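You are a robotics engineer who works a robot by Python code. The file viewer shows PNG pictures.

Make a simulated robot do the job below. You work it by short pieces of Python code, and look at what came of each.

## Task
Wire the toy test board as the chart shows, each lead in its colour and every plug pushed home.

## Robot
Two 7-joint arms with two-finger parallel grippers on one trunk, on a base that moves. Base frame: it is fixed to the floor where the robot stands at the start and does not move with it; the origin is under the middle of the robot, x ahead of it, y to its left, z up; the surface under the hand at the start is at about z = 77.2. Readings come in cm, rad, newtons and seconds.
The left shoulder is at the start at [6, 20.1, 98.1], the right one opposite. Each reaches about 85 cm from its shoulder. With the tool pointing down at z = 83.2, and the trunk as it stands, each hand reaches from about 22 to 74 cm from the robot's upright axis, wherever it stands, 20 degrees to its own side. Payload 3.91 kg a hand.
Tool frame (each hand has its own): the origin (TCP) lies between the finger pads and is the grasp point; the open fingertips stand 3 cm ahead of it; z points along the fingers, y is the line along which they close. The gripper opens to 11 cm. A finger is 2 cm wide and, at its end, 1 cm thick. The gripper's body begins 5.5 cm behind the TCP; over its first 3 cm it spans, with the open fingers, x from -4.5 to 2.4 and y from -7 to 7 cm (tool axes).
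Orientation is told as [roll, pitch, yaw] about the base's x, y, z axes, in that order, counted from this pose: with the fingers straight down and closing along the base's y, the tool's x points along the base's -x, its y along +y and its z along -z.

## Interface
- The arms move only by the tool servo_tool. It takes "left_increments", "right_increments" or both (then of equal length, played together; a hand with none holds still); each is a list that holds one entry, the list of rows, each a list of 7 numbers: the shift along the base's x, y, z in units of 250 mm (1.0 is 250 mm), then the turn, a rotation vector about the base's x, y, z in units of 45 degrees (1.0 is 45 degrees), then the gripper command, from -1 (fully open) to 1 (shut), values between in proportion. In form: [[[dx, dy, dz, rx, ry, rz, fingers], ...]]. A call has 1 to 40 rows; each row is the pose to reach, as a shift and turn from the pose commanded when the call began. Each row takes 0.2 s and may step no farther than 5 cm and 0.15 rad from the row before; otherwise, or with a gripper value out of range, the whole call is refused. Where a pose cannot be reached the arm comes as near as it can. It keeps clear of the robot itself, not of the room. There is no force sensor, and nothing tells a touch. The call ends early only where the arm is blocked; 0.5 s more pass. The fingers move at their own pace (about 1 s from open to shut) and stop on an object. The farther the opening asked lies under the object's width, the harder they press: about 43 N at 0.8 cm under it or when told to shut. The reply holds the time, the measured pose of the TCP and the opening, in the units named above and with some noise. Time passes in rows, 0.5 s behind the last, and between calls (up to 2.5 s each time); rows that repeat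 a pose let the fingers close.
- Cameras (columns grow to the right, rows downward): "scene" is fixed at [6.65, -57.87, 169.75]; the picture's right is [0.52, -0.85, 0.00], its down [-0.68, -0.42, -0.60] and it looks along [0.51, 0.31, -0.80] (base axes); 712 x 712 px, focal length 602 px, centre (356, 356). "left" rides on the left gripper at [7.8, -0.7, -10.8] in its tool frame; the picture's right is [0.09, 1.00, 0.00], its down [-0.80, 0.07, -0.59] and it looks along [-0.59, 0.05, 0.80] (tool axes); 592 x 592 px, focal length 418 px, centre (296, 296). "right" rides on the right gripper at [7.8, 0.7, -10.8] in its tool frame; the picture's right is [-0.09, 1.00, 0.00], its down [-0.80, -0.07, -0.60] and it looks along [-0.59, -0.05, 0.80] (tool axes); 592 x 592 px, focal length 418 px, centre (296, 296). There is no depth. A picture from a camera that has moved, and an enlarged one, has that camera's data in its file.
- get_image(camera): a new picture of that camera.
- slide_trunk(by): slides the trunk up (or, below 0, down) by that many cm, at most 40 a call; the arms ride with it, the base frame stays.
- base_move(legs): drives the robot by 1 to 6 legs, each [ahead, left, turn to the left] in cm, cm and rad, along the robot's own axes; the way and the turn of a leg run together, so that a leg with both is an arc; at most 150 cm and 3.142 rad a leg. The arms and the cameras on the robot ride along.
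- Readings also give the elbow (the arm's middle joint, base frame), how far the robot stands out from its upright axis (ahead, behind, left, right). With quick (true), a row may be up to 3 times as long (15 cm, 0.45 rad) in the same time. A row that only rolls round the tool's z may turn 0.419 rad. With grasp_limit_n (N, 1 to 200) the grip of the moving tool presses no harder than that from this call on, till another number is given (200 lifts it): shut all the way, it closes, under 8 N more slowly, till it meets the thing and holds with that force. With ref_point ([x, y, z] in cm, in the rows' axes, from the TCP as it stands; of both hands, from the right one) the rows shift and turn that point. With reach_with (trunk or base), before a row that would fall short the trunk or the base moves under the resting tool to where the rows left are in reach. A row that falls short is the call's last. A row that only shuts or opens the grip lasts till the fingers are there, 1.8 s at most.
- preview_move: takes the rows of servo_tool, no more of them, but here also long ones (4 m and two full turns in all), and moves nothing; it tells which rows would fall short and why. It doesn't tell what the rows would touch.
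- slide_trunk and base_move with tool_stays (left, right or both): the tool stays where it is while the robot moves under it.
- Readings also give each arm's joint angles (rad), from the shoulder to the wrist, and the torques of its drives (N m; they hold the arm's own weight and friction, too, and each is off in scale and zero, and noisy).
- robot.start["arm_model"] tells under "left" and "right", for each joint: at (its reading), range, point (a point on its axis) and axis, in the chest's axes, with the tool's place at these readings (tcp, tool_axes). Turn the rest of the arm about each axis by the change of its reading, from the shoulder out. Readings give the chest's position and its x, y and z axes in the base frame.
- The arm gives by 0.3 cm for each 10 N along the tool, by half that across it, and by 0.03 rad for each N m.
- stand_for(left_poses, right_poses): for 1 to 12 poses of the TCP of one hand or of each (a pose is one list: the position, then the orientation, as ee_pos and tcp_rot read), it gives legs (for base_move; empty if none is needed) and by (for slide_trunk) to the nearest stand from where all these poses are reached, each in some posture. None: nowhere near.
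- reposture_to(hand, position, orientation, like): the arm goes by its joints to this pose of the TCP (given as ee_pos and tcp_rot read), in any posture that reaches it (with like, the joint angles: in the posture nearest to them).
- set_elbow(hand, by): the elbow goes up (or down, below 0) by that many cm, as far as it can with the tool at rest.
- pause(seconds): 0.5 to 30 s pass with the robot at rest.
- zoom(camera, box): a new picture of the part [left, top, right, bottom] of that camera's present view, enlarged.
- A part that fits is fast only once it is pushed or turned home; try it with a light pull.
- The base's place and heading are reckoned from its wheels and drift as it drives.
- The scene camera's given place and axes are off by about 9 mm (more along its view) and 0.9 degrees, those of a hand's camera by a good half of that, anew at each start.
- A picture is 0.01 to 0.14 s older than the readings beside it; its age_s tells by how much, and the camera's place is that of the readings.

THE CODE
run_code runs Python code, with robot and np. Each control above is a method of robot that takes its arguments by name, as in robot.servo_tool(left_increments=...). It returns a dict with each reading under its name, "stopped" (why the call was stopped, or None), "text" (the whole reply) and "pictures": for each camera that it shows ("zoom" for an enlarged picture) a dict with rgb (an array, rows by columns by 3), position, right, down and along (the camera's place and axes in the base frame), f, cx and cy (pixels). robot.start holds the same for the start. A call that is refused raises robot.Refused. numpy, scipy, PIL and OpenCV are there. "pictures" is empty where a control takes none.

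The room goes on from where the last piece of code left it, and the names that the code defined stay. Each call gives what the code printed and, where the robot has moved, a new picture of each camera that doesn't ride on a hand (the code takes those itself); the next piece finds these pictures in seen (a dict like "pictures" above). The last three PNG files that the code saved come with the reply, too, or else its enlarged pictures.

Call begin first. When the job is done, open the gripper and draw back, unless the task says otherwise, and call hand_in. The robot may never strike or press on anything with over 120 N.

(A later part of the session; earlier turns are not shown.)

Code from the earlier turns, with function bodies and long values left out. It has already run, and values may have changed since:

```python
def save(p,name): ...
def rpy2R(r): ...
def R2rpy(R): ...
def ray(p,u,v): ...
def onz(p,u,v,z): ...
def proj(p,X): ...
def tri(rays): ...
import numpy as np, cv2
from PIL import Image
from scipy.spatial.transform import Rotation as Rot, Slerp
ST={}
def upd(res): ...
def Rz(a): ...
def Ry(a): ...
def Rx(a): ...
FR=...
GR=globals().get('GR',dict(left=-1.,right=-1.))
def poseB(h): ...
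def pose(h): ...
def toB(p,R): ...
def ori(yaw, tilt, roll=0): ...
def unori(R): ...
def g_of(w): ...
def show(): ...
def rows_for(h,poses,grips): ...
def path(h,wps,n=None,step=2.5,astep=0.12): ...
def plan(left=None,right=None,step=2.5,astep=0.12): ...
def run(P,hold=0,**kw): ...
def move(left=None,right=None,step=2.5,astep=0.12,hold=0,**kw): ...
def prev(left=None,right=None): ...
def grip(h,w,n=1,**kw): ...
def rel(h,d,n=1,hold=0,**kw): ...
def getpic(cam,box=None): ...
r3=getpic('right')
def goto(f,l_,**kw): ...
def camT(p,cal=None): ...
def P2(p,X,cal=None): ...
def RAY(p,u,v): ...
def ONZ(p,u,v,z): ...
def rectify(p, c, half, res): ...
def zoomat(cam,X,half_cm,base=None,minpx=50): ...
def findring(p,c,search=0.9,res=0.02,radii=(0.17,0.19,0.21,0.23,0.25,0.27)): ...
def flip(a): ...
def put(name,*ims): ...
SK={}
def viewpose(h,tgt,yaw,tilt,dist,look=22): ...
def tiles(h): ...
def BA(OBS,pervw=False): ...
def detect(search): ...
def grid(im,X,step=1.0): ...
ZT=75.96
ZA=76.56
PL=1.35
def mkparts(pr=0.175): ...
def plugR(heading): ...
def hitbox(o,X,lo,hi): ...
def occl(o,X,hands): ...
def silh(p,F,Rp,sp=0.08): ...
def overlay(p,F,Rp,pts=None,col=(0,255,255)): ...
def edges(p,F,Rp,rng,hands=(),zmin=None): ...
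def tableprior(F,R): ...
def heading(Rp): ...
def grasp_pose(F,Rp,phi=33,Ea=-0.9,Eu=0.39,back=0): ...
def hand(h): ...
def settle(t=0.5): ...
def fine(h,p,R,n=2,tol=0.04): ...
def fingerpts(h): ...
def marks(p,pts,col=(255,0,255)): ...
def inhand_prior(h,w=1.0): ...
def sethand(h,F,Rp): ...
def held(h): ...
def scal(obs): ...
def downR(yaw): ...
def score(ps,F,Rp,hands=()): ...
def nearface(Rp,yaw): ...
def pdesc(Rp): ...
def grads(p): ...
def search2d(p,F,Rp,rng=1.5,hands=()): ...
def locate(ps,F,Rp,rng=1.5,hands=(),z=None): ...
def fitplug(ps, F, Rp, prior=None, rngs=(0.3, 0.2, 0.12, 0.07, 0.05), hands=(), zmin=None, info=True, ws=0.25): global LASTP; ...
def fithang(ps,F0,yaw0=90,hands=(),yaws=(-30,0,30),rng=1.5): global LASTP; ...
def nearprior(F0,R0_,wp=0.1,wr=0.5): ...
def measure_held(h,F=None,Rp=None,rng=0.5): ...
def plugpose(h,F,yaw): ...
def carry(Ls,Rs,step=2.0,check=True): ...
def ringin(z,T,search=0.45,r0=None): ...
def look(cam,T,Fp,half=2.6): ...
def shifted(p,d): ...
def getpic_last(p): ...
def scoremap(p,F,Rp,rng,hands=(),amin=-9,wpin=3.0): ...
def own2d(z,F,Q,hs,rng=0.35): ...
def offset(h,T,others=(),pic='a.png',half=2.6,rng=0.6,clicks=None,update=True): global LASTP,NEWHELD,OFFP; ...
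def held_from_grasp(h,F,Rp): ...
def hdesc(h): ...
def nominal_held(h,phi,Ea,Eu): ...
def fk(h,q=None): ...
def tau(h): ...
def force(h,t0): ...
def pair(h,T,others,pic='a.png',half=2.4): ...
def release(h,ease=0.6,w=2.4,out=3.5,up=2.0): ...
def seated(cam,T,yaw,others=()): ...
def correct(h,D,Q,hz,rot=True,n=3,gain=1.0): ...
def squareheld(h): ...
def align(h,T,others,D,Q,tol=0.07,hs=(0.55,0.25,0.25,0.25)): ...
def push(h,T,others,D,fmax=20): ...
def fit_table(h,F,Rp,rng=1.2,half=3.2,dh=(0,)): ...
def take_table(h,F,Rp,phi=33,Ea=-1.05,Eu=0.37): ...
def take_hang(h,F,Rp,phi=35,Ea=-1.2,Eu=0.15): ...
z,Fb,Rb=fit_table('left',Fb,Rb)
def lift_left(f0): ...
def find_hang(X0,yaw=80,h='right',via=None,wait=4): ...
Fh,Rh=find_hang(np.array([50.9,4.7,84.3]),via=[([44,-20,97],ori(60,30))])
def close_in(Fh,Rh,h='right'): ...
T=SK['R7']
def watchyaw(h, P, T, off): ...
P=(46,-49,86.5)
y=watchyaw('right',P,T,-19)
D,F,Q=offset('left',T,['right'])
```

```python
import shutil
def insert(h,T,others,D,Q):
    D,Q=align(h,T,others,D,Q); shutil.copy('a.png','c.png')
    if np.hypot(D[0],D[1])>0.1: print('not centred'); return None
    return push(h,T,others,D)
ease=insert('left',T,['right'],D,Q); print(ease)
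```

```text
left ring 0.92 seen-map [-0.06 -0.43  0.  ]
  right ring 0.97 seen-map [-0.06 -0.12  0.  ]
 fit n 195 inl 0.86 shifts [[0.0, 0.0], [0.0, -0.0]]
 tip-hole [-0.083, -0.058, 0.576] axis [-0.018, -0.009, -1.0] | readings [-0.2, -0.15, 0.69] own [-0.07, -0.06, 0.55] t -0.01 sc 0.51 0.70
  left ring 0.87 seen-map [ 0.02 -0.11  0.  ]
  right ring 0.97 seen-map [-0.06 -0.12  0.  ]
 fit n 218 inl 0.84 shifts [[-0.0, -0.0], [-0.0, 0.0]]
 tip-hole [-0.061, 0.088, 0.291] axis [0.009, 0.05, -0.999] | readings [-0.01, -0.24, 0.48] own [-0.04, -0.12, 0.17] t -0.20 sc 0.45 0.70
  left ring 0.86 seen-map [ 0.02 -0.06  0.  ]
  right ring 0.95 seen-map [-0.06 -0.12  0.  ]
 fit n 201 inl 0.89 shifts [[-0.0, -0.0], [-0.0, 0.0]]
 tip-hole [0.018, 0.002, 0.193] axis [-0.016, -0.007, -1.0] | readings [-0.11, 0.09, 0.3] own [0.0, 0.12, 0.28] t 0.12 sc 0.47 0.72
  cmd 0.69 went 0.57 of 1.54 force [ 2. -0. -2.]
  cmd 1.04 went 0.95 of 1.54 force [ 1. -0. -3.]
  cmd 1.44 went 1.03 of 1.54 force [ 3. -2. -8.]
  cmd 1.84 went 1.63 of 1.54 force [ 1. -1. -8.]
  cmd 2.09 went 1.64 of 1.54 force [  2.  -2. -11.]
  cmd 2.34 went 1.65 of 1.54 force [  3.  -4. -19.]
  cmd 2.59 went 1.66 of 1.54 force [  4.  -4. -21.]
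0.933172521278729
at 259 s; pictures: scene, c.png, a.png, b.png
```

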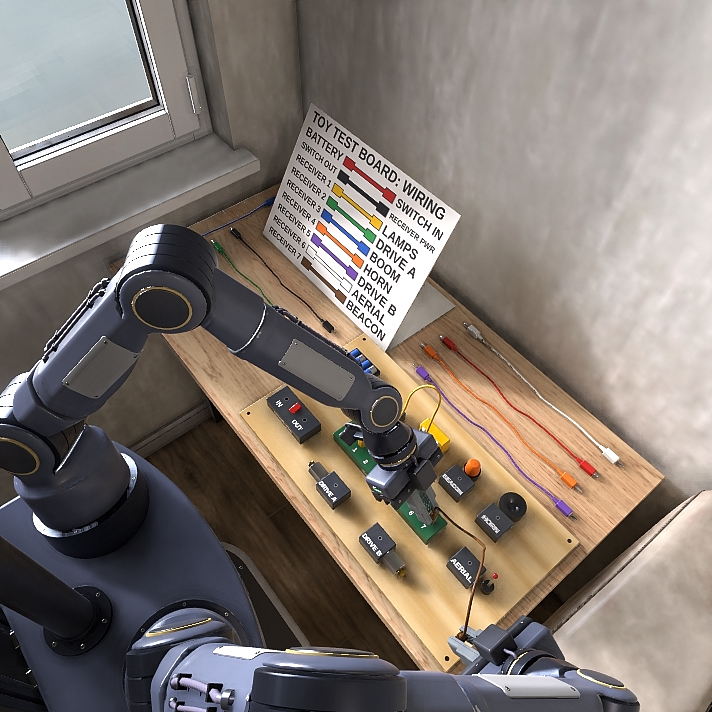

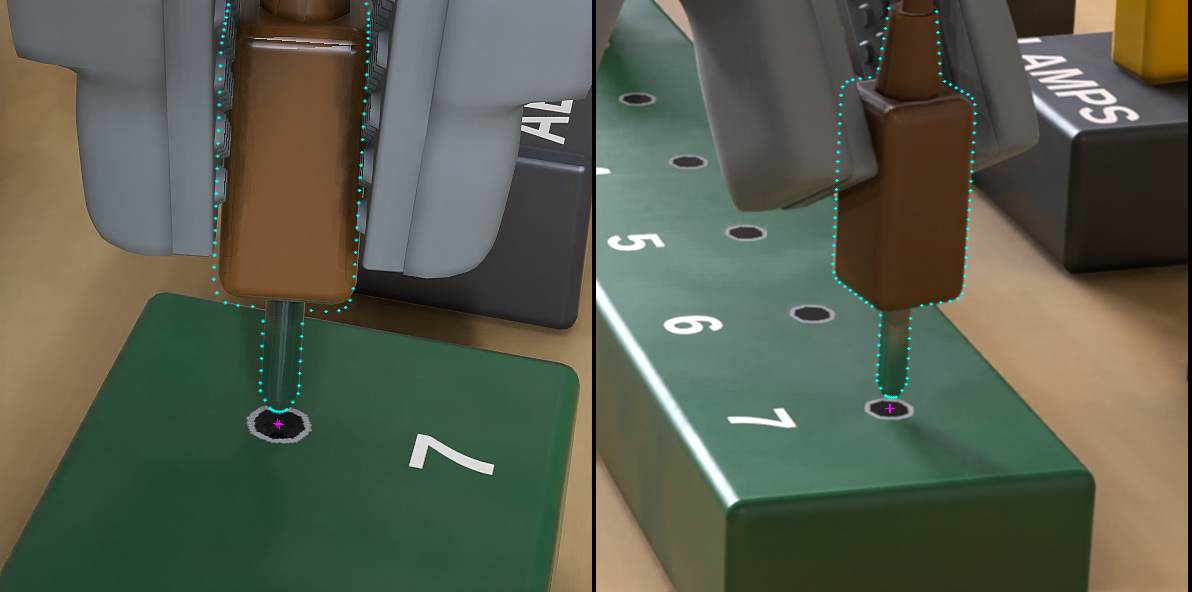

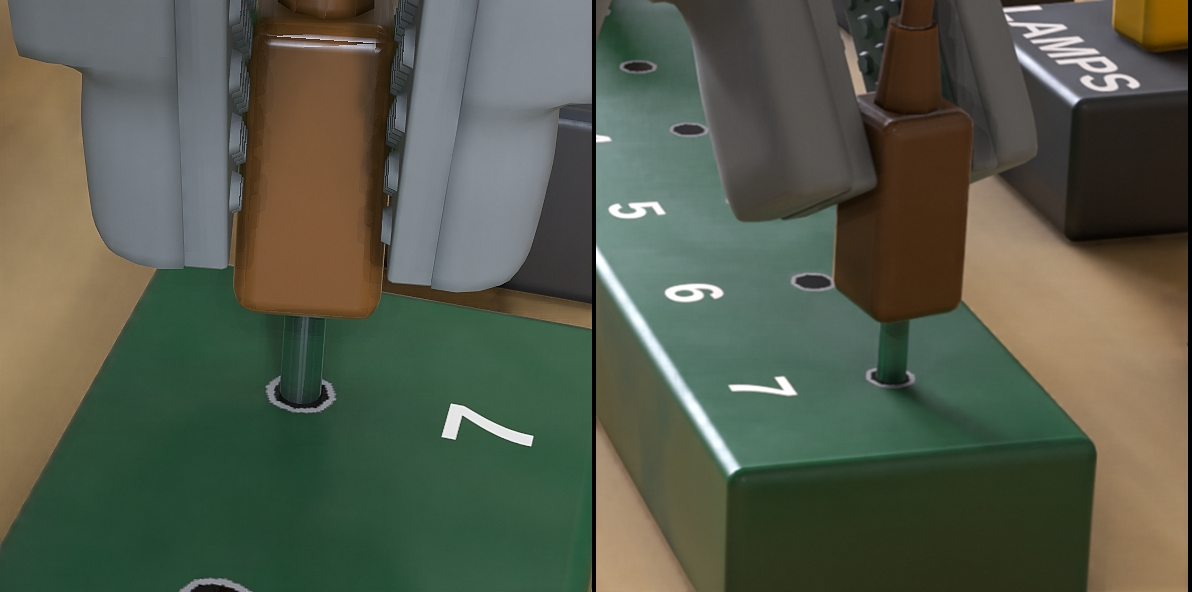

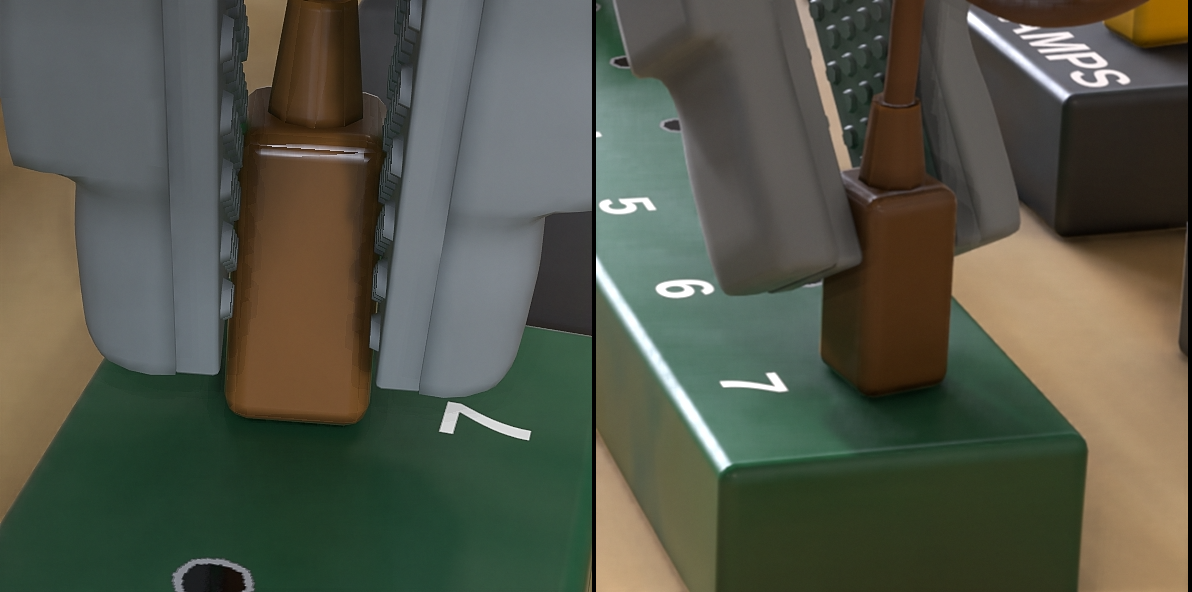

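```python
import os
def insert(h,T,others,D,Q):
    D,Q=align(h,T,others,D,Q); i0=np.array(Image.open('a.png'))
    if np.hypot(D[0],D[1])>0.1: print('not centred'); return None
    e=push(h,T,others,D); i1=np.array(Image.open('b.png')); os.remove('a.png'); os.remove('b.png')
    im=np.vstack([i0[150:550],i1[100:500]]); Image.fromarray(cv2.resize(im,None,fx=0.8,fy=0.8,interpolation=cv2.INTER_AREA)).save('c.png'); return e
release('left',ease=0.75)
T=SK['BEA']
p,R=pose('left'); GR['left']=g_of(8)
w=viewpose('left',T,-35,35,38,look=24); print(w[0])
move(left=[(p+[-5,2,5],None),w])
move(right=[plugpose('right',(58,-46,89),80),plugpose('right',(64,-38,88),60),plugpose('right',T+[0,0,5],50)],step=1.5)
move(right=plugpose('right',T+[0,0,PL+1.0],50),step=0.7,hold=1); settle()
D,F,Q=offset('right',T,['left']); hdesc('right'); show()
```

```text
[ 49.03 -19.7   94.78]
  right ring 0.90 seen-map [-0.02 -0.11  0.  ]
  left ring 0.85 seen-map [ 0.04 -0.08  0.  ]
 fit n 161 inl 0.87 shifts [[0.0, -0.0], [0.0, 0.0]]
 tip-hole [-0.171, -0.027, 1.191] axis [0.008, 0.003, -1.0] | readings [0.0, -0.1, 1.12] own [-0.12, 0.03, 1.16] t -0.09 sc 0.54 0.74
right F [0.58 0.13 3.98] phi 35.0 side -0.1 open 1.08
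left [ 49.01 -19.56  94.64] ytr [-34.93  35.07  -0.29] open 7.99 q [-1.58  0.57 -0.98  2.14  0.56  0.3  -0.42] elb [ 17.31  -2.03 131.19]
right [ 63.76 -33.31  85.66] ytr [49.98 35.35 -0.17] open 1.08 q [ 0.    0.54 -0.18  1.84  0.64  0.48 -1.62] elb [ 35.35 -44.6  125.08]
base [ 11.49 -14.44] 0.02 chest z 97.99 t 271.1
at 271 s; pictures: scene, a.png
```

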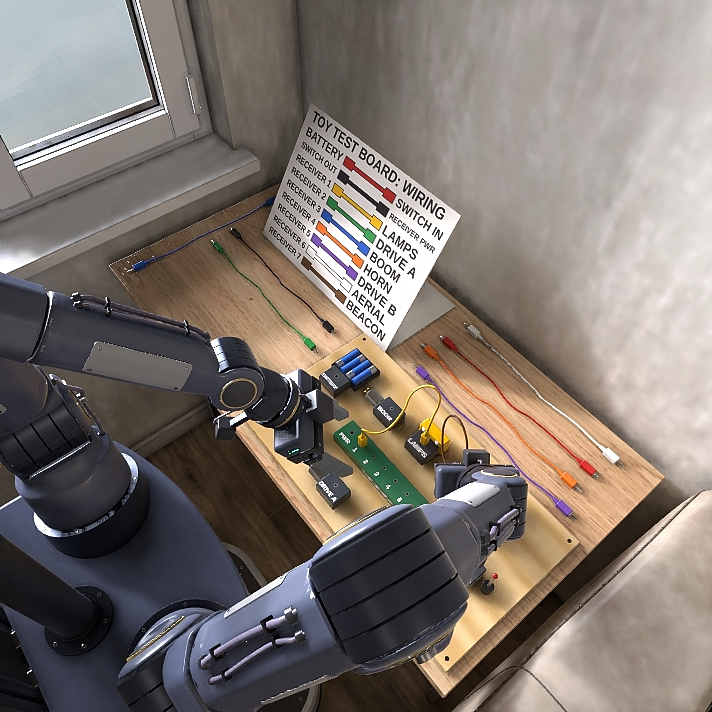

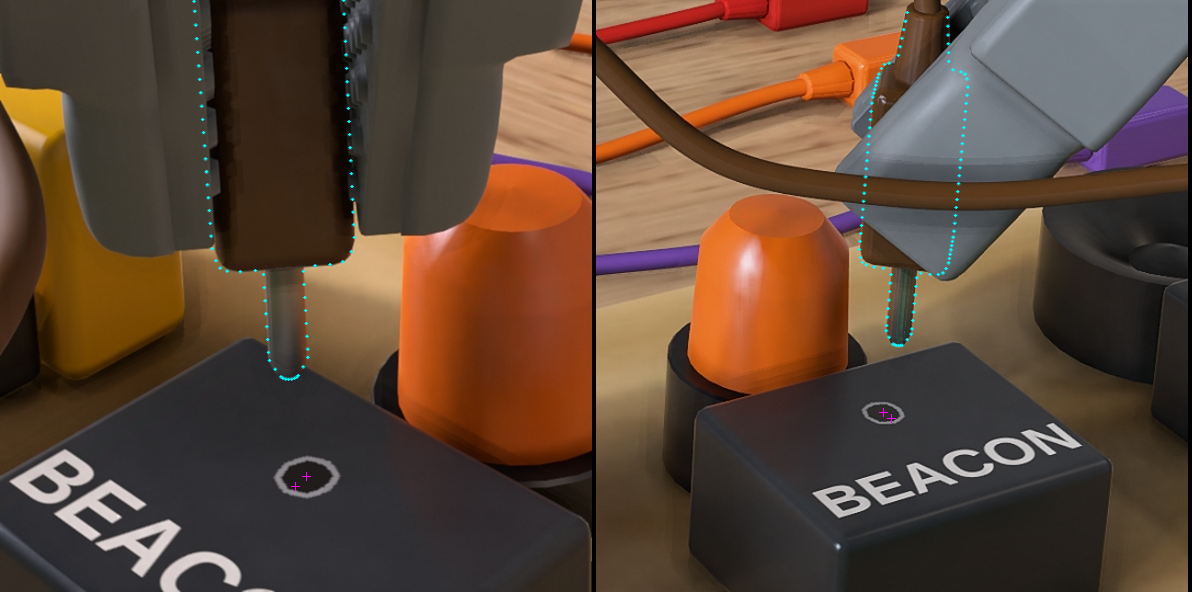

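```python
move(right=plugpose('right',T+[0,0,PL+1.0],36),astep=0.06,hold=1); settle()
D,F,Q=offset('right',T,['left'],rng=0.35)
ease=insert('right',T,['left'],D,Q); print(ease)
```

```text
right ring 0.90 seen-map [ 0.07 -0.2   0.  ]
  left ring 0.86 seen-map [ 0.04 -0.09  0.  ]
 fit n 127 inl 0.94 shifts [[-0.0, 0.0], [-0.0, -0.0]]
 tip-hole [-0.075, 0.127, 1.084] axis [0.0, 0.004, -1.0] | readings [0.16, 0.28, 0.85] own [0.17, 0.29, 0.9] t -0.34 sc 0.63 0.72
  right ring 0.88 seen-map [ 0.04 -0.14  0.  ]
  left ring 0.84 seen-map [ 0.04 -0.09  0.  ]
 fit n 132 inl 0.92 shifts [[0.0, -0.0], [0.0, 0.0]]
 tip-hole [-0.045, -0.013, 0.595] axis [0.0, -0.001, -1.0] | readings [-0.06, -0.23, 0.42] own [-0.09, -0.05, 0.64] t 0.06 sc 0.55 0.51
  right ring 0.84 seen-map [ 0.01 -0.15  0.  ]
  left ring 0.86 seen-map [ 0.04 -0.09  0.  ]
 fit n 144 inl 0.93 shifts [[-0.0, 0.0], [-0.0, -0.0]]
 tip-hole [0.047, -0.052, 0.196] axis [-0.0, 0.001, -1.0] | readings [0.15, -0.17, 0.31] own [0.04, -0.06, 0.21] t 0.01 sc 0.53 0.44
  cmd 0.70 went 0.62 of 1.55 force [-1.  2. -3.]
  cmd 1.05 went 0.89 of 1.55 force [ 0.  3. -7.]
  cmd 1.45 went 1.15 of 1.55 force [  3.   3. -12.]
  cmd 1.85 went 1.51 of 1.55 force [  2.   3. -10.]
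  cmd 2.10 went 1.54 of 1.55 force [  3.   3. -16.]
  cmd 2.35 went 1.54 of 1.55 force [  4.   3. -19.]
  cmd 2.60 went 1.55 of 1.55 force [  6.   4. -28.]
1.0461726201542176
at 281 s; pictures: scene, c.png
```

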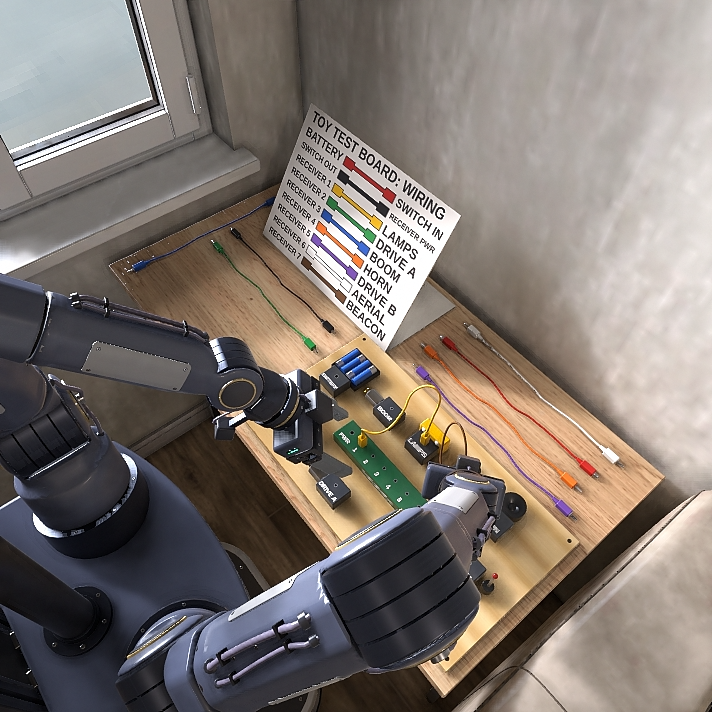

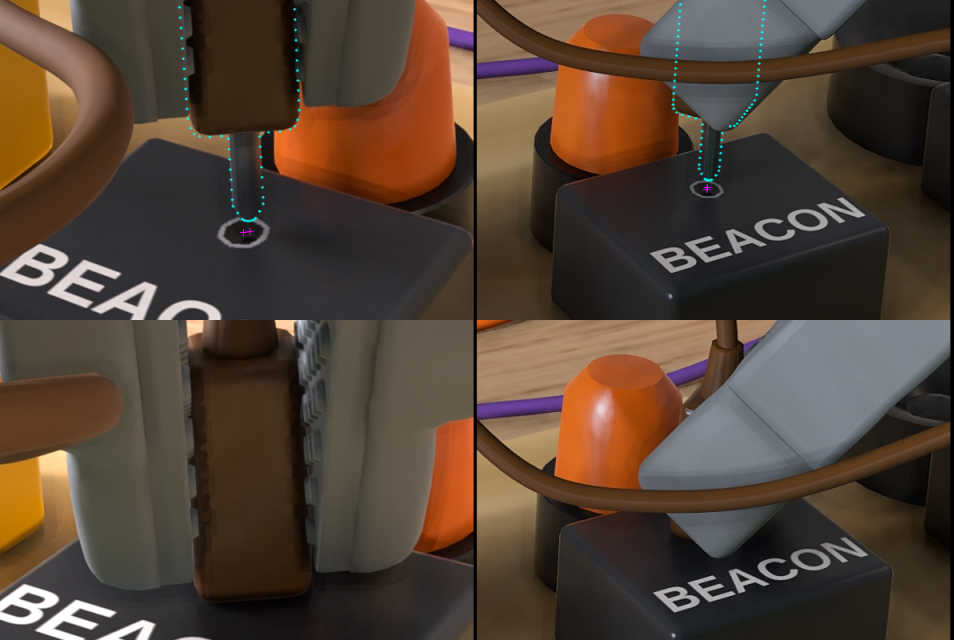

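```python
release('right',ease=0.85,w=2.0,out=2.6,up=3.0)
i0=flip(getpic('left')['rgb'])
p,R=pose('right'); move(right=[(p+[-1,-2,7],None),([44,-46,104],ori(30,10))]); settle()
put('a.png',i0,cv2.resize(zoomat('scene',(59,-29,82),15)['rgb'],(592,592)))
```

```text
at 288 s; pictures: scene, a.png
```

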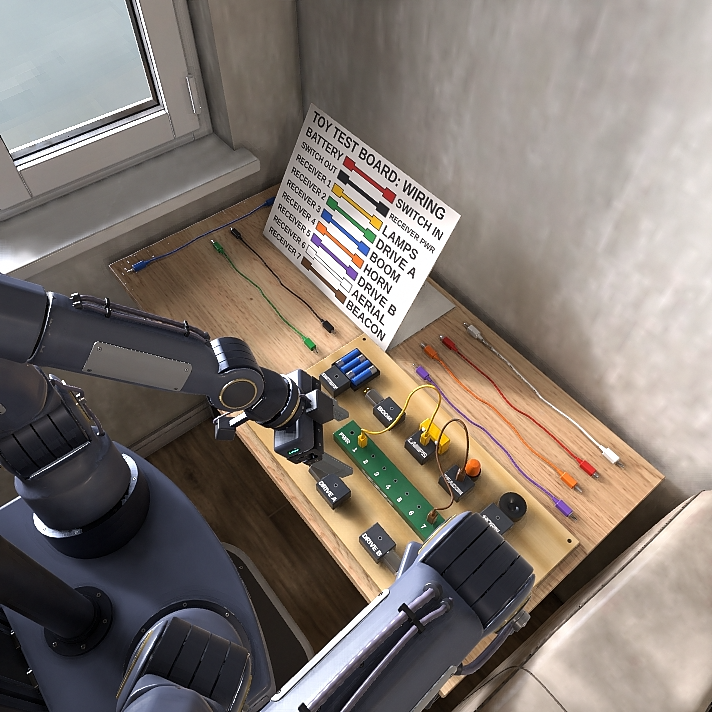

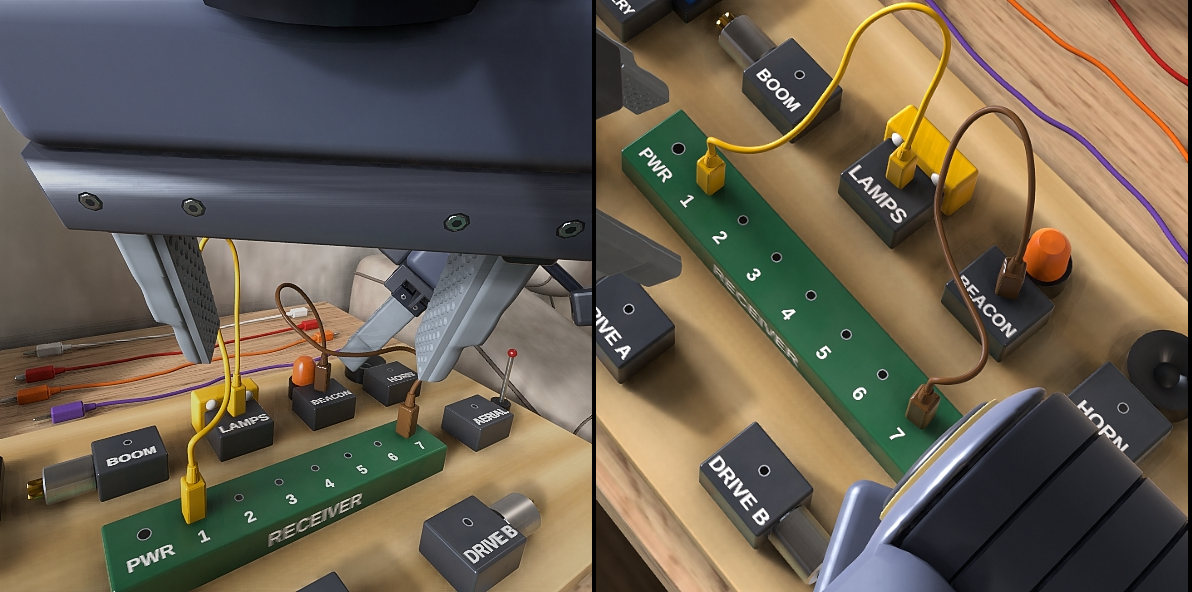

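```python
move(left=([42,6,104],ori(-30,10)),step=4)
w=([64,-27,112],ori(0,5)); print(prev(right=w)); GR['right']=-1
move(right=w,step=4); settle()
b1=getpic('right')
put('b.png',grid(*rectify(b1,(82,-26,ZT+0.4),(16,30),0.06),step=5),)
sc=zoomat('scene',(84,-6,80),16); put('a.png',flip(b1['rgb']),cv2.resize(sc['rgb'],(592,592)))
```

```text
every row is in reach
at 294 s; pictures: scene, b.png, a.png
```

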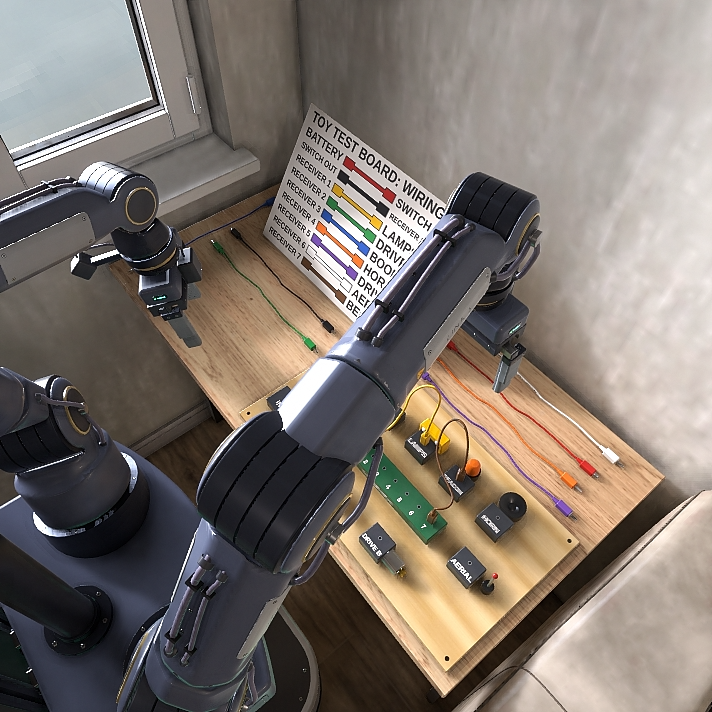

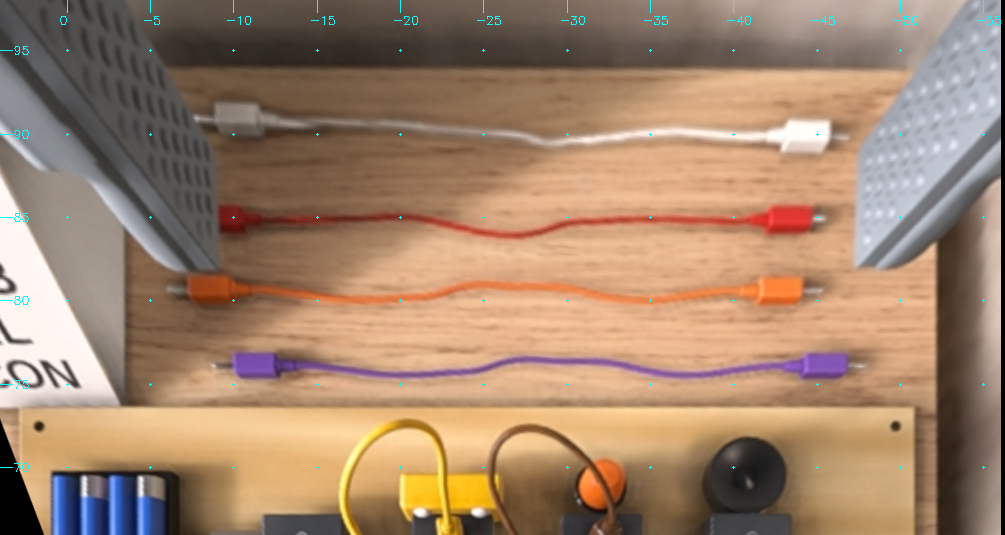

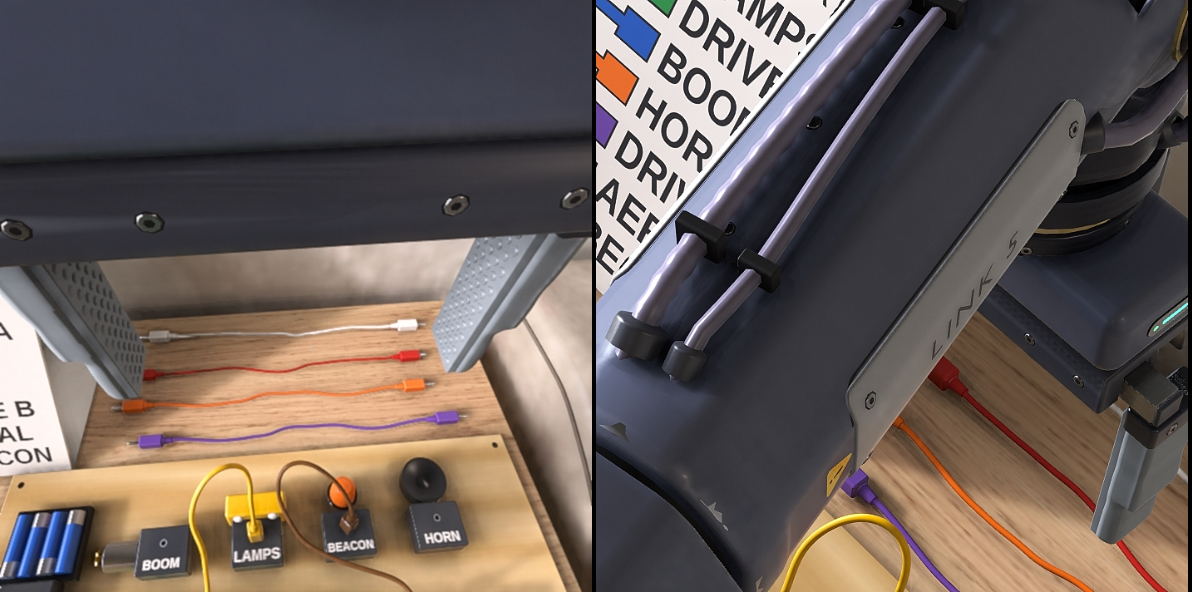

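```python
for uv in [(100,568),(35,563),(250,586)]: print('floor line',ONZ(r3,592-uv[0],592-uv[1],0))
za=getpic('right',[150,200,450,340]) if False else getpic('right',[200,180,400,380])
move(right=([64,-40,112],ori(0,15)),step=4); settle(); zb=getpic('right',[260,130,500,370])
def sweep(pa,pb,fs,l0,z0,hl,hz):
    out=[]
    for f in fs:
        Lg,Zg=np.meshgrid(np.arange(l0-hl,l0+hl,0.1),np.arange(z0-hz,z0+hz,0.1)); X=np.stack([np.full(Lg.shape,f),Lg,Zg],-1); g=[]
        for p in(pa,pb):
            uv=P2(p,X).astype(np.float32); a=cv2.remap(p['rgb'],uv[...,0],uv[...,1],cv2.INTER_LINEAR).astype(np.float32).mean(2); g.append(cv2.GaussianBlur(a,(0,0),2)-cv2.GaussianBlur(a,(0,0),10))
        out.append((round(float(f),1),round(float(np.corrcoef(g[0].ravel(),g[1].ravel())[0,1]),2)))
    return out
print(sweep(za,zb,np.arange(94,106,0.7),-28,77,6,1.5))
put('a.png',flip(za['rgb']),flip(zb['rgb']))
w=([44,-14,100],ori(-150,-10)); print(prev(left=[([44,0,104],ori(-90,0)),w]))
```

```text
floor line [94.98 32.18  0.  ]
floor line [94.32 49.68  0.  ]
floor line [94.67 -5.16  0.  ]
[(94.0, 0.99), (94.7, 0.94), (95.4, 0.97), (96.1, 0.97), (96.8, 0.98), (97.5, 0.98), (98.2, 0.97), (98.9, 0.91), (99.6, 0.8), (100.3, 0.55), (101.0, 0.21), (101.7, 0.04), (102.4, 0.15), (103.1, 0.38), (103.8, 0.57), (104.5, 0.48), (105.2, -0.29), (105.9, -0.38)]
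every row is in reach
at 296 s; pictures: scene, a.png
```

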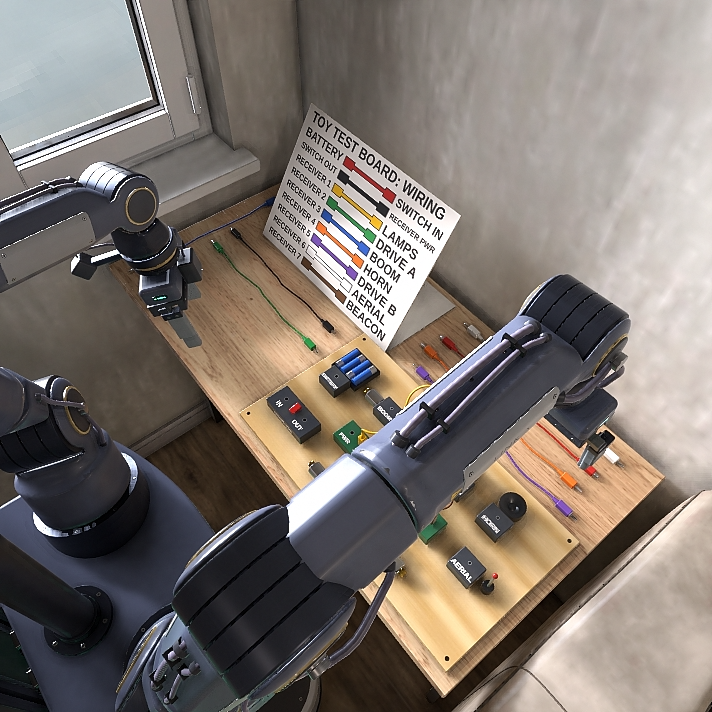

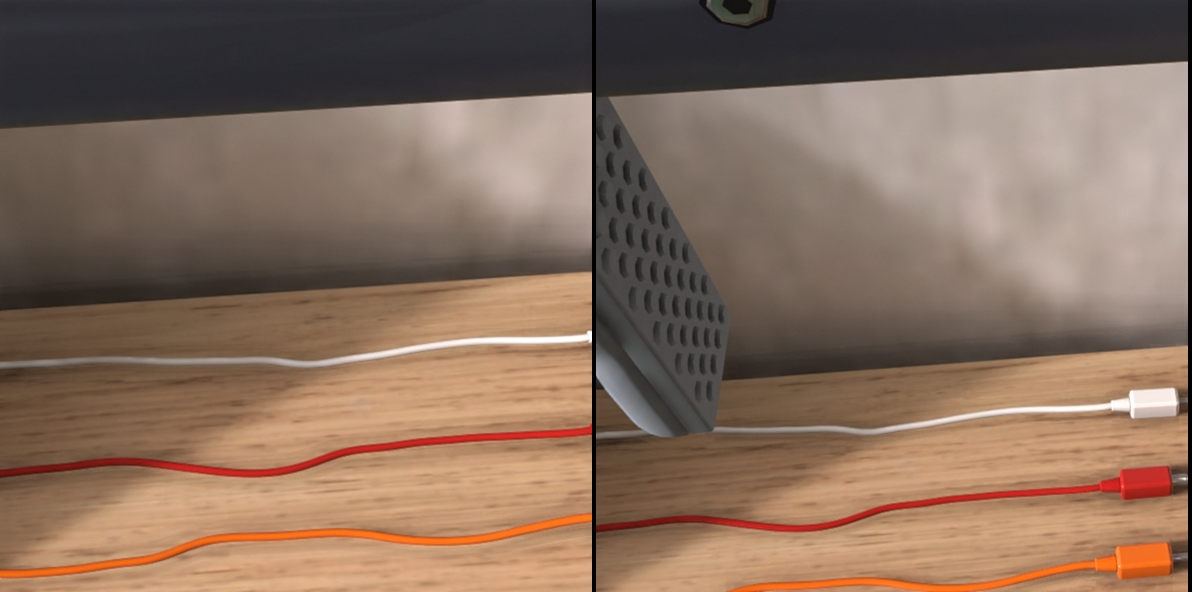

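```python
def sweep(pa,pb,fs,uv0):
    out=[]
    U,V=np.meshgrid(np.arange(uv0[0],uv0[1],2.),np.arange(uv0[2],uv0[3],2.)); o,Rc=camT(pa)
    d=np.stack([(U-pa['cx'])/pa['f'],(V-pa['cy'])/pa['f'],np.ones_like(U)],-1)@Rc.T
    for f in fs:
        X=o+d*((f-o[0])/d[...,:1]); g=[]
        for p in(pa,pb):
            uv=P2(p,X).astype(np.float32); a=cv2.remap(p['rgb'],uv[...,0],uv[...,1],cv2.INTER_LINEAR).astype(np.float32).mean(2); g.append(cv2.Sobel(cv2.GaussianBlur(a,(0,0),2.5),cv2.CV_32F,1,0))
        out.append((round(float(f),1),round(float(np.corrcoef(g[0].ravel(),g[1].ravel())[0,1]),2)))
    return out
print(sweep(za,zb,np.arange(94,101,0.5),(20,220,380,465)))
move(left=[([44,0,104],ori(-90,0)),([44,-6,100],ori(-140,-5))],step=4); settle()
c1=getpic('left'); s1=getpic('scene'); put('a.png',flip(c1['rgb'])); show()
```

```text
[(94.0, 0.53), (94.5, 0.68), (95.0, 0.82), (95.5, 0.93), (96.0, 0.99), (96.5, 0.99), (97.0, 0.94), (97.5, 0.84), (98.0, 0.72), (98.5, 0.59), (99.0, 0.47), (99.5, 0.36), (100.0, 0.26), (100.5, 0.18)]
left [ 43.87  -5.73 100.19] ytr [-140.3    -4.76   -0.11] open 7.99 q [-1.68  0.34 -1.21  1.98 -0.08  1.17 -1.96] elb [ 16.31   6.22 131.75]
right [ 63.72 -39.8  111.96] ytr [-0.04 14.61  0.06] open 11.01 q [-0.45  0.33 -0.41  1.22 -0.23  1.38  0.04] elb [ 27.4  -41.45 130.09]
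base [ 11.49 -14.44] 0.02 chest z 98.12 t 300.8
at 301 s; pictures: scene, a.png
```

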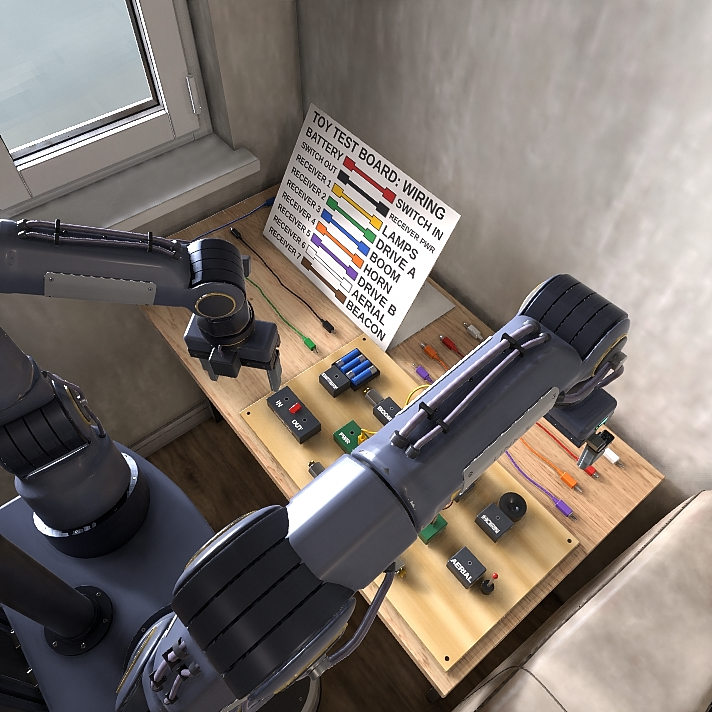

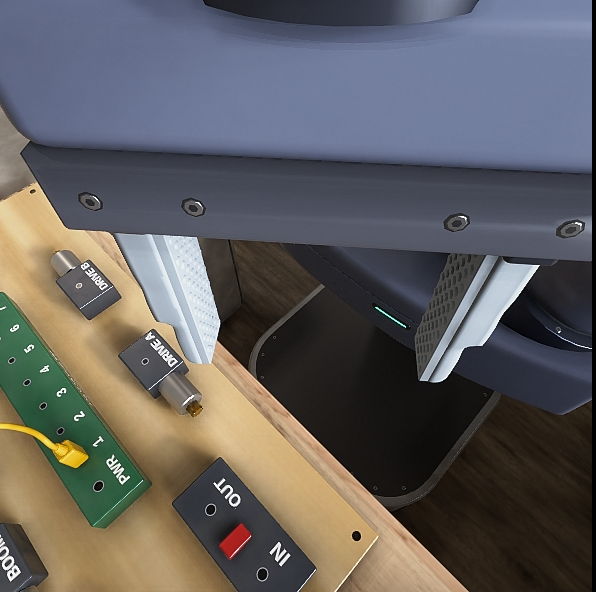

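```python
for uv in [(390,316),(340,310),(415,352)]: print('chest',[ONZ(c1,592-uv[0],592-uv[1],z_).round(1).tolist() for z_ in(70,76,82)])
for uv in [(250,362),(392,508),(320,288),(490,415)]: print('base',[ONZ(c1,592-uv[0],592-uv[1],z_).round(1).tolist() for z_ in(15,25)])
for uv in [(222,500),(190,470),(240,545)]: print('chest(scene)',[ONZ(s1,*uv,z_).round(1).tolist() for z_ in(70,76,82)])
def top_pose(F,Rp,lean=0,side=1,h0=0.15):
    # fingers down over the body's middle; side=1: camera on the cable side ; lean: wrist towards the robot (deg)
    a=Rp[:,0]; R=ori(heading(Rp)+(0 if side==1 else 180),0); ax=a*np.sign(a[1])
    R=Rot.from_rotvec(-ax*np.radians(lean)).as_matrix()@R
    E=F-1.3*a; E=np.array([E[0],E[1],ZT+h0+1.9*np.sin(np.radians(lean))]); E=E+R[:,2]*0*1
    E[:2]+=(R[:,2]*((E[2]-ZA)/R[2,2]))[:2]
    return E-3*R[:,2],R
Fw,Rw=np.array([89.9,-45.6,ZA]),plugR(-90)
for side in(1,-1):
    gp,gR=top_pose(Fw,Rw,15,side); print(gp,gR[:,2],'body end f',max((gp+gR@np.array([0,s*7,-5.5]))[0] for s in(1,-1)),'wrist',gp-20.5*gR[:,2])
    pB,RB=toB(gp,gR); print(robot.stand_for(right_poses=[[*pB.tolist(),*R2rpy(RB).tolist()]])['text'])
```

```text
chest [[25.2, -10.5, 70.0], [28.6, -9.2, 76.0], [32.0, -7.9, 82.0]]
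chest [[28.7, -15.1, 70.0], [31.6, -13.2, 76.0], [34.5, -11.2, 82.0]]
chest [[26.8, -5.7, 70.0], [30.0, -5.0, 76.0], [33.2, -4.4, 82.0]]
base [[28.9, -39.1, 15.0], [31.0, -35.2, 25.0]]
base [[29.8, 6.4, 15.0], [31.8, 5.7, 25.0]]
base [[0.5, -41.7, 15.0], [5.5, -37.6, 25.0]]
base [[-1.6, 10.5, 15.0], [3.6, 9.3, 25.0]]
chest(scene) [[34.1, -6.6, 70.0], [33.5, -9.4, 76.0], [33.0, -12.2, 82.0]]
chest(scene) [[32.6, 1.8, 70.0], [32.1, -1.5, 76.0], [31.7, -4.8, 82.0]]
chest(scene) [[32.3, -15.2, 70.0], [31.8, -17.5, 76.0], [31.4, -19.7, 82.0]]
[ 89.11 -44.3   79.5 ] [ 0.26  0.   -0.97] body end f 94.45033036441613 wrist [ 83.81 -44.3   99.3 ]
legs: [[15.0, -7.5, 0.0]]
by: 10.0
[ 89.11 -44.3   79.5 ] [ 0.26  0.   -0.97] body end f 94.45033036441613 wrist [ 83.81 -44.3   99.3 ]
legs: [[15.0, -7.5, 0.0]]
by: 10.0
at 301 s; pictures: scene
```

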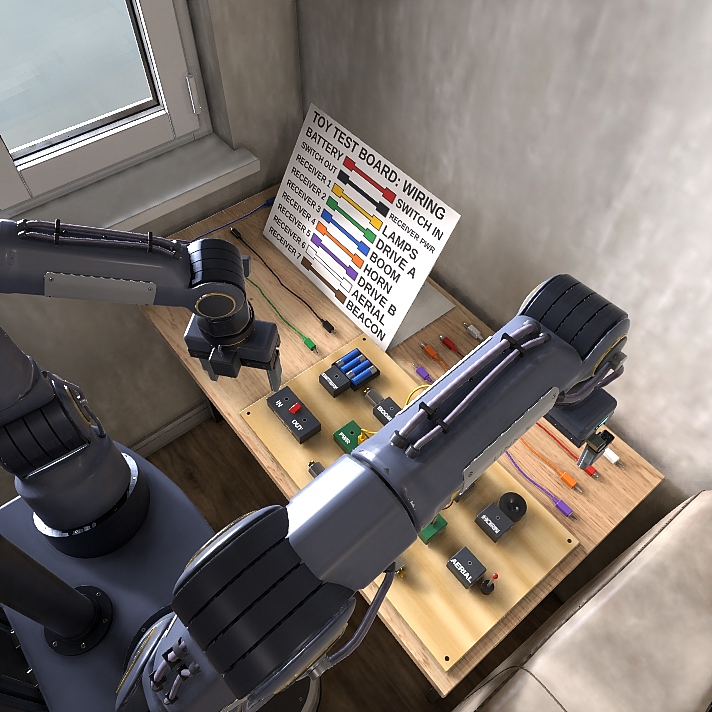

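```python
move(left=[([44,0,104],ori(-90,0)),([42,10,104],ori(-70,10))],right=[([56,-40,106],ori(10,10)),([50,-40,102],ori(30,10))],step=4)
goto(17.7,-14.4); settle(); show()
def relocal(cam,ns,apply=True,search=1.0):
    b=getpic(cam); d=[];Xs=[]
    for n in ns:
        z=zoomat(cam,SK[n],3,b); r=findring(z,SK[n],search=search)
        if r and r[0]>0.75: d.append(r[1]-SK[n]); Xs.append(SK[n]); print(n,'%.2f'%r[0],d[-1])
    m=np.median(d,0)
    if apply: FR['t']=FR['t']-m*[1,1,0]
    return m
move(right=viewpose('right',(56,-31,80),0,-5,36,look=22),step=4); settle()
print(relocal('right',['R4','R5','R6','DB','HORN','AER','DA'],apply=False))
```

```text
left [ 48.27   9.95 103.83] ytr [-70.11   9.8   -0.17] open 7.99 q [-1.89  0.49 -2.24  1.98  0.24  1.36 -1.66] elb [ 18.95   1.66 131.16]
right [ 56.46 -39.96 101.89] ytr [29.64 10.31 -0.29] open 11.01 q [-0.45 -0.02 -0.39  1.88 -0.31  1.15 -0.37] elb [ 23.37 -46.63 129.65]
base [ 17.99 -14.97] 0.02 chest z 98.06 t 306.1
R4 0.92 [0.12 0.03 0.  ]
R5 0.92 [0.12 0.03 0.  ]
R6 0.92 [0.11 0.02 0.  ]
DB 0.93 [0.1  0.04 0.  ]
HORN 0.87 [ 0.12 -0.03  0.  ]
AER 0.91 [0.13 0.   0.  ]
DA 0.92 [0.1  0.08 0.  ]
[0.12 0.03 0.  ]
at 308 s; pictures: scene, 537_zoom.png, 538_zoom.png, 539_zoom.png
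```

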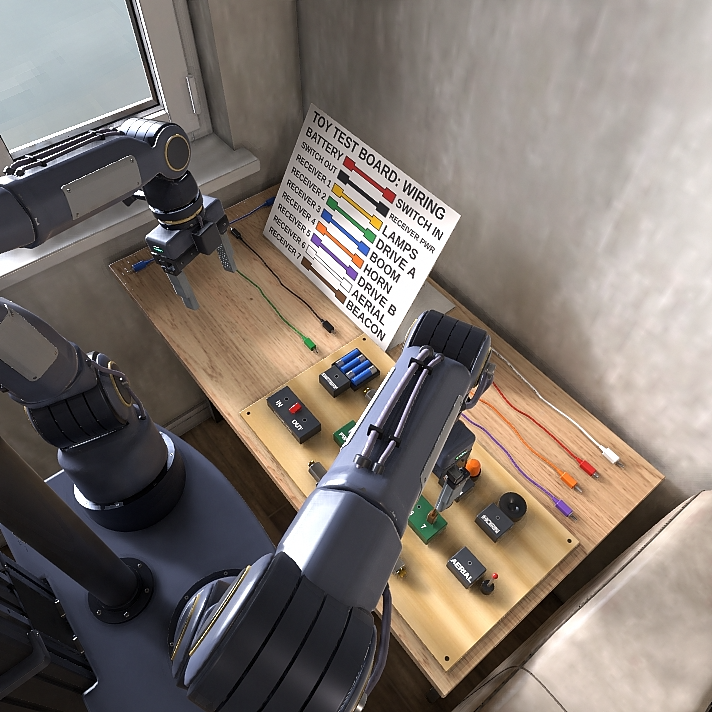

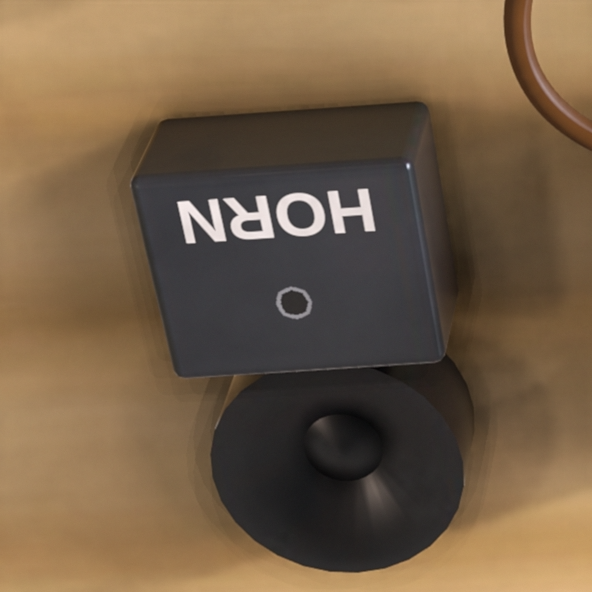

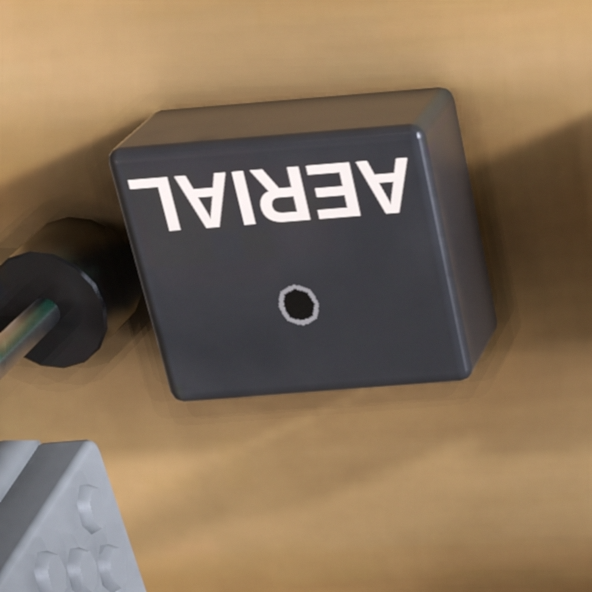

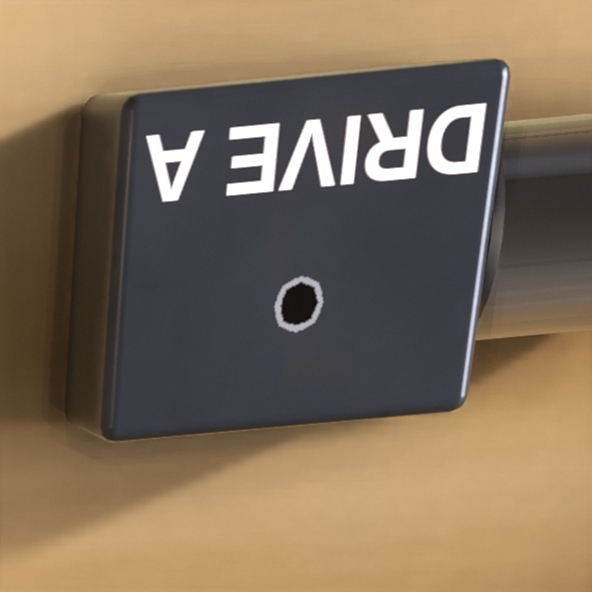

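```python
FR['t']=FR['t']-np.array([0.1,0.02,0])
gp,gR=top_pose(Fw,Rw,15,-1); GR['right']=g_of(3.0)
wp=[([62,-44,100],ori(60,0)),([78,-45,94],gR),(gp-6*gR[:,2],gR)]
t=prev(right=wp+[(gp,gR)]); print(t)
if t.startswith('every'):
    move(right=wp); settle(); show()
    z,Fw,Rw=fit_table('right',Fw,Rw); put('a.png',flip(getpic('right')['rgb']),flip(overlay(z,Fw,Rw)))
```

```text
every row is in reach
left [ 48.18   9.93 103.82] ytr [-70.34   9.68  -0.17] open 7.99 q [-1.89  0.5  -2.24  1.99  0.24  1.36 -1.66] elb [ 18.76   1.34 131.26]
right [ 87.46 -44.25  85.13] ytr [ 89.86  -0.06 -14.73] open 2.97 q [ 0.05  1.01 -0.16  0.83 -0.2   1.   -1.65] elb [ 52.68 -41.93 114.35]
base [ 17.88 -15.  ] 0.02 chest z 98.1 t 313.3
 table fit 0.81 [ 89.68 -45.81  76.56] heading -91.7
at 313 s; pictures: scene, a.png
```

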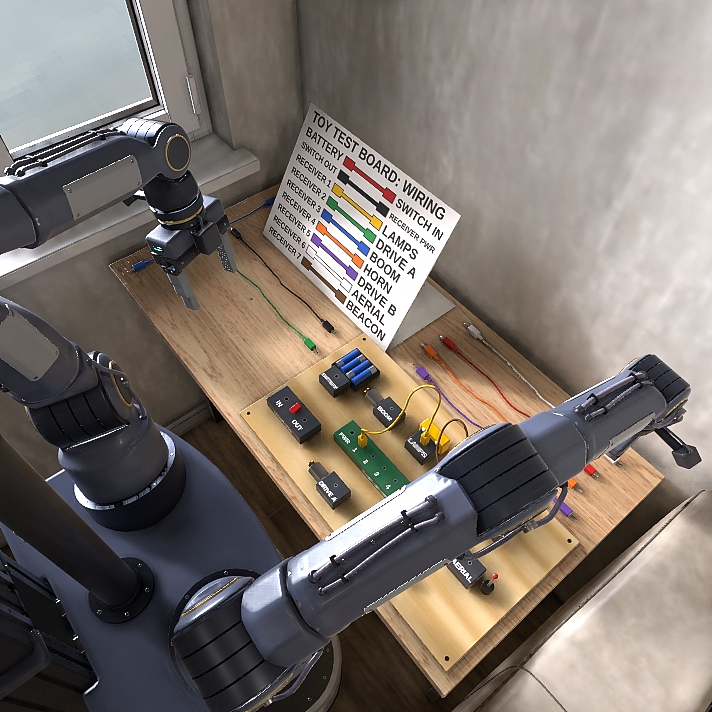

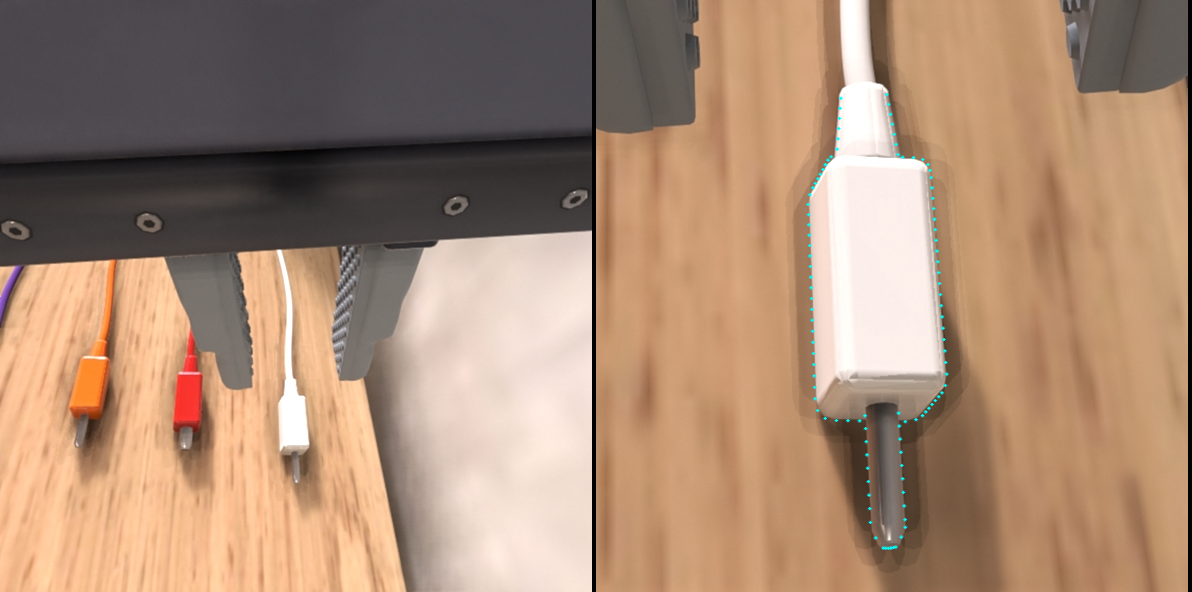

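```python
def take_top(h,F,Rp,lean,side=-1):
    gp,gR=top_pose(F,Rp,lean,side); GR[h]=g_of(2.4)
    move(**{h:(gp-1.8*gR[:,2],gR)},step=1.0,hold=1); settle()
    z,F1,R1=fit_table(h,F,Rp,rng=0.4)
    if np.linalg.norm(F1-F)>0.5: put('a.png',overlay(z,F1,R1)); raise RuntimeError('fit jumped')
    gp,gR=top_pose(F1,R1,lean,side); t0=tau(h); move(**{h:(gp,gR)},step=0.45,hold=1); print(' at grasp',pose(h)[0]-gp)
    grip(h,0); settle(); print('open',ST[h+'_opening'])
    p,R=pose(h); move(**{h:(p-2.5*R[:,2],R)},step=0.8); print('open',ST[h+'_opening'])
    held_from_grasp(h,F1-2.5*R[:,2],R1)
    return flip(zoomat(h,held(h)[0]-1.3*R1[:,0],3.0)['rgb'])
i0=take_top('right',Fw,Rw,15)
put('a.png',i0)
def leanR(lean,yaw=90): return Ry(-lean)@ori(yaw,0)
if ST['right_opening']>0.9:
    move(right=[([87,-37,92],leanR(28))],step=1.5)
    upd(robot.slide_trunk(by=12)); show()
    wp=[([87,-22,112],leanR(35)),([86,-17,117],leanR(40))]; print(prev(right=wp))
```

```text
table fit 0.82 [ 89.77 -45.92  76.56] heading -91.5
 at grasp [ 0.04 -0.09  0.02]
open 1.12
open 1.07
left [ 48.16   9.96 115.86] ytr [-70.28   9.8   -0.23] open 7.99 q [-1.89  0.5  -2.24  1.98  0.24  1.36 -1.66] elb [ 18.86   1.51 143.28]
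right [ 86.85 -36.96 103.93] ytr [ 89.97  -0.   -28.19] open 1.07 q [-0.15  0.81 -0.22  1.15 -0.26  0.71 -1.47] elb [ 48.   -38.93 133.35]
base [ 17.88 -15.  ] 0.02 chest z 109.95 t 323.4
every row is in reach
at 323 s; pictures: scene, a.png
```

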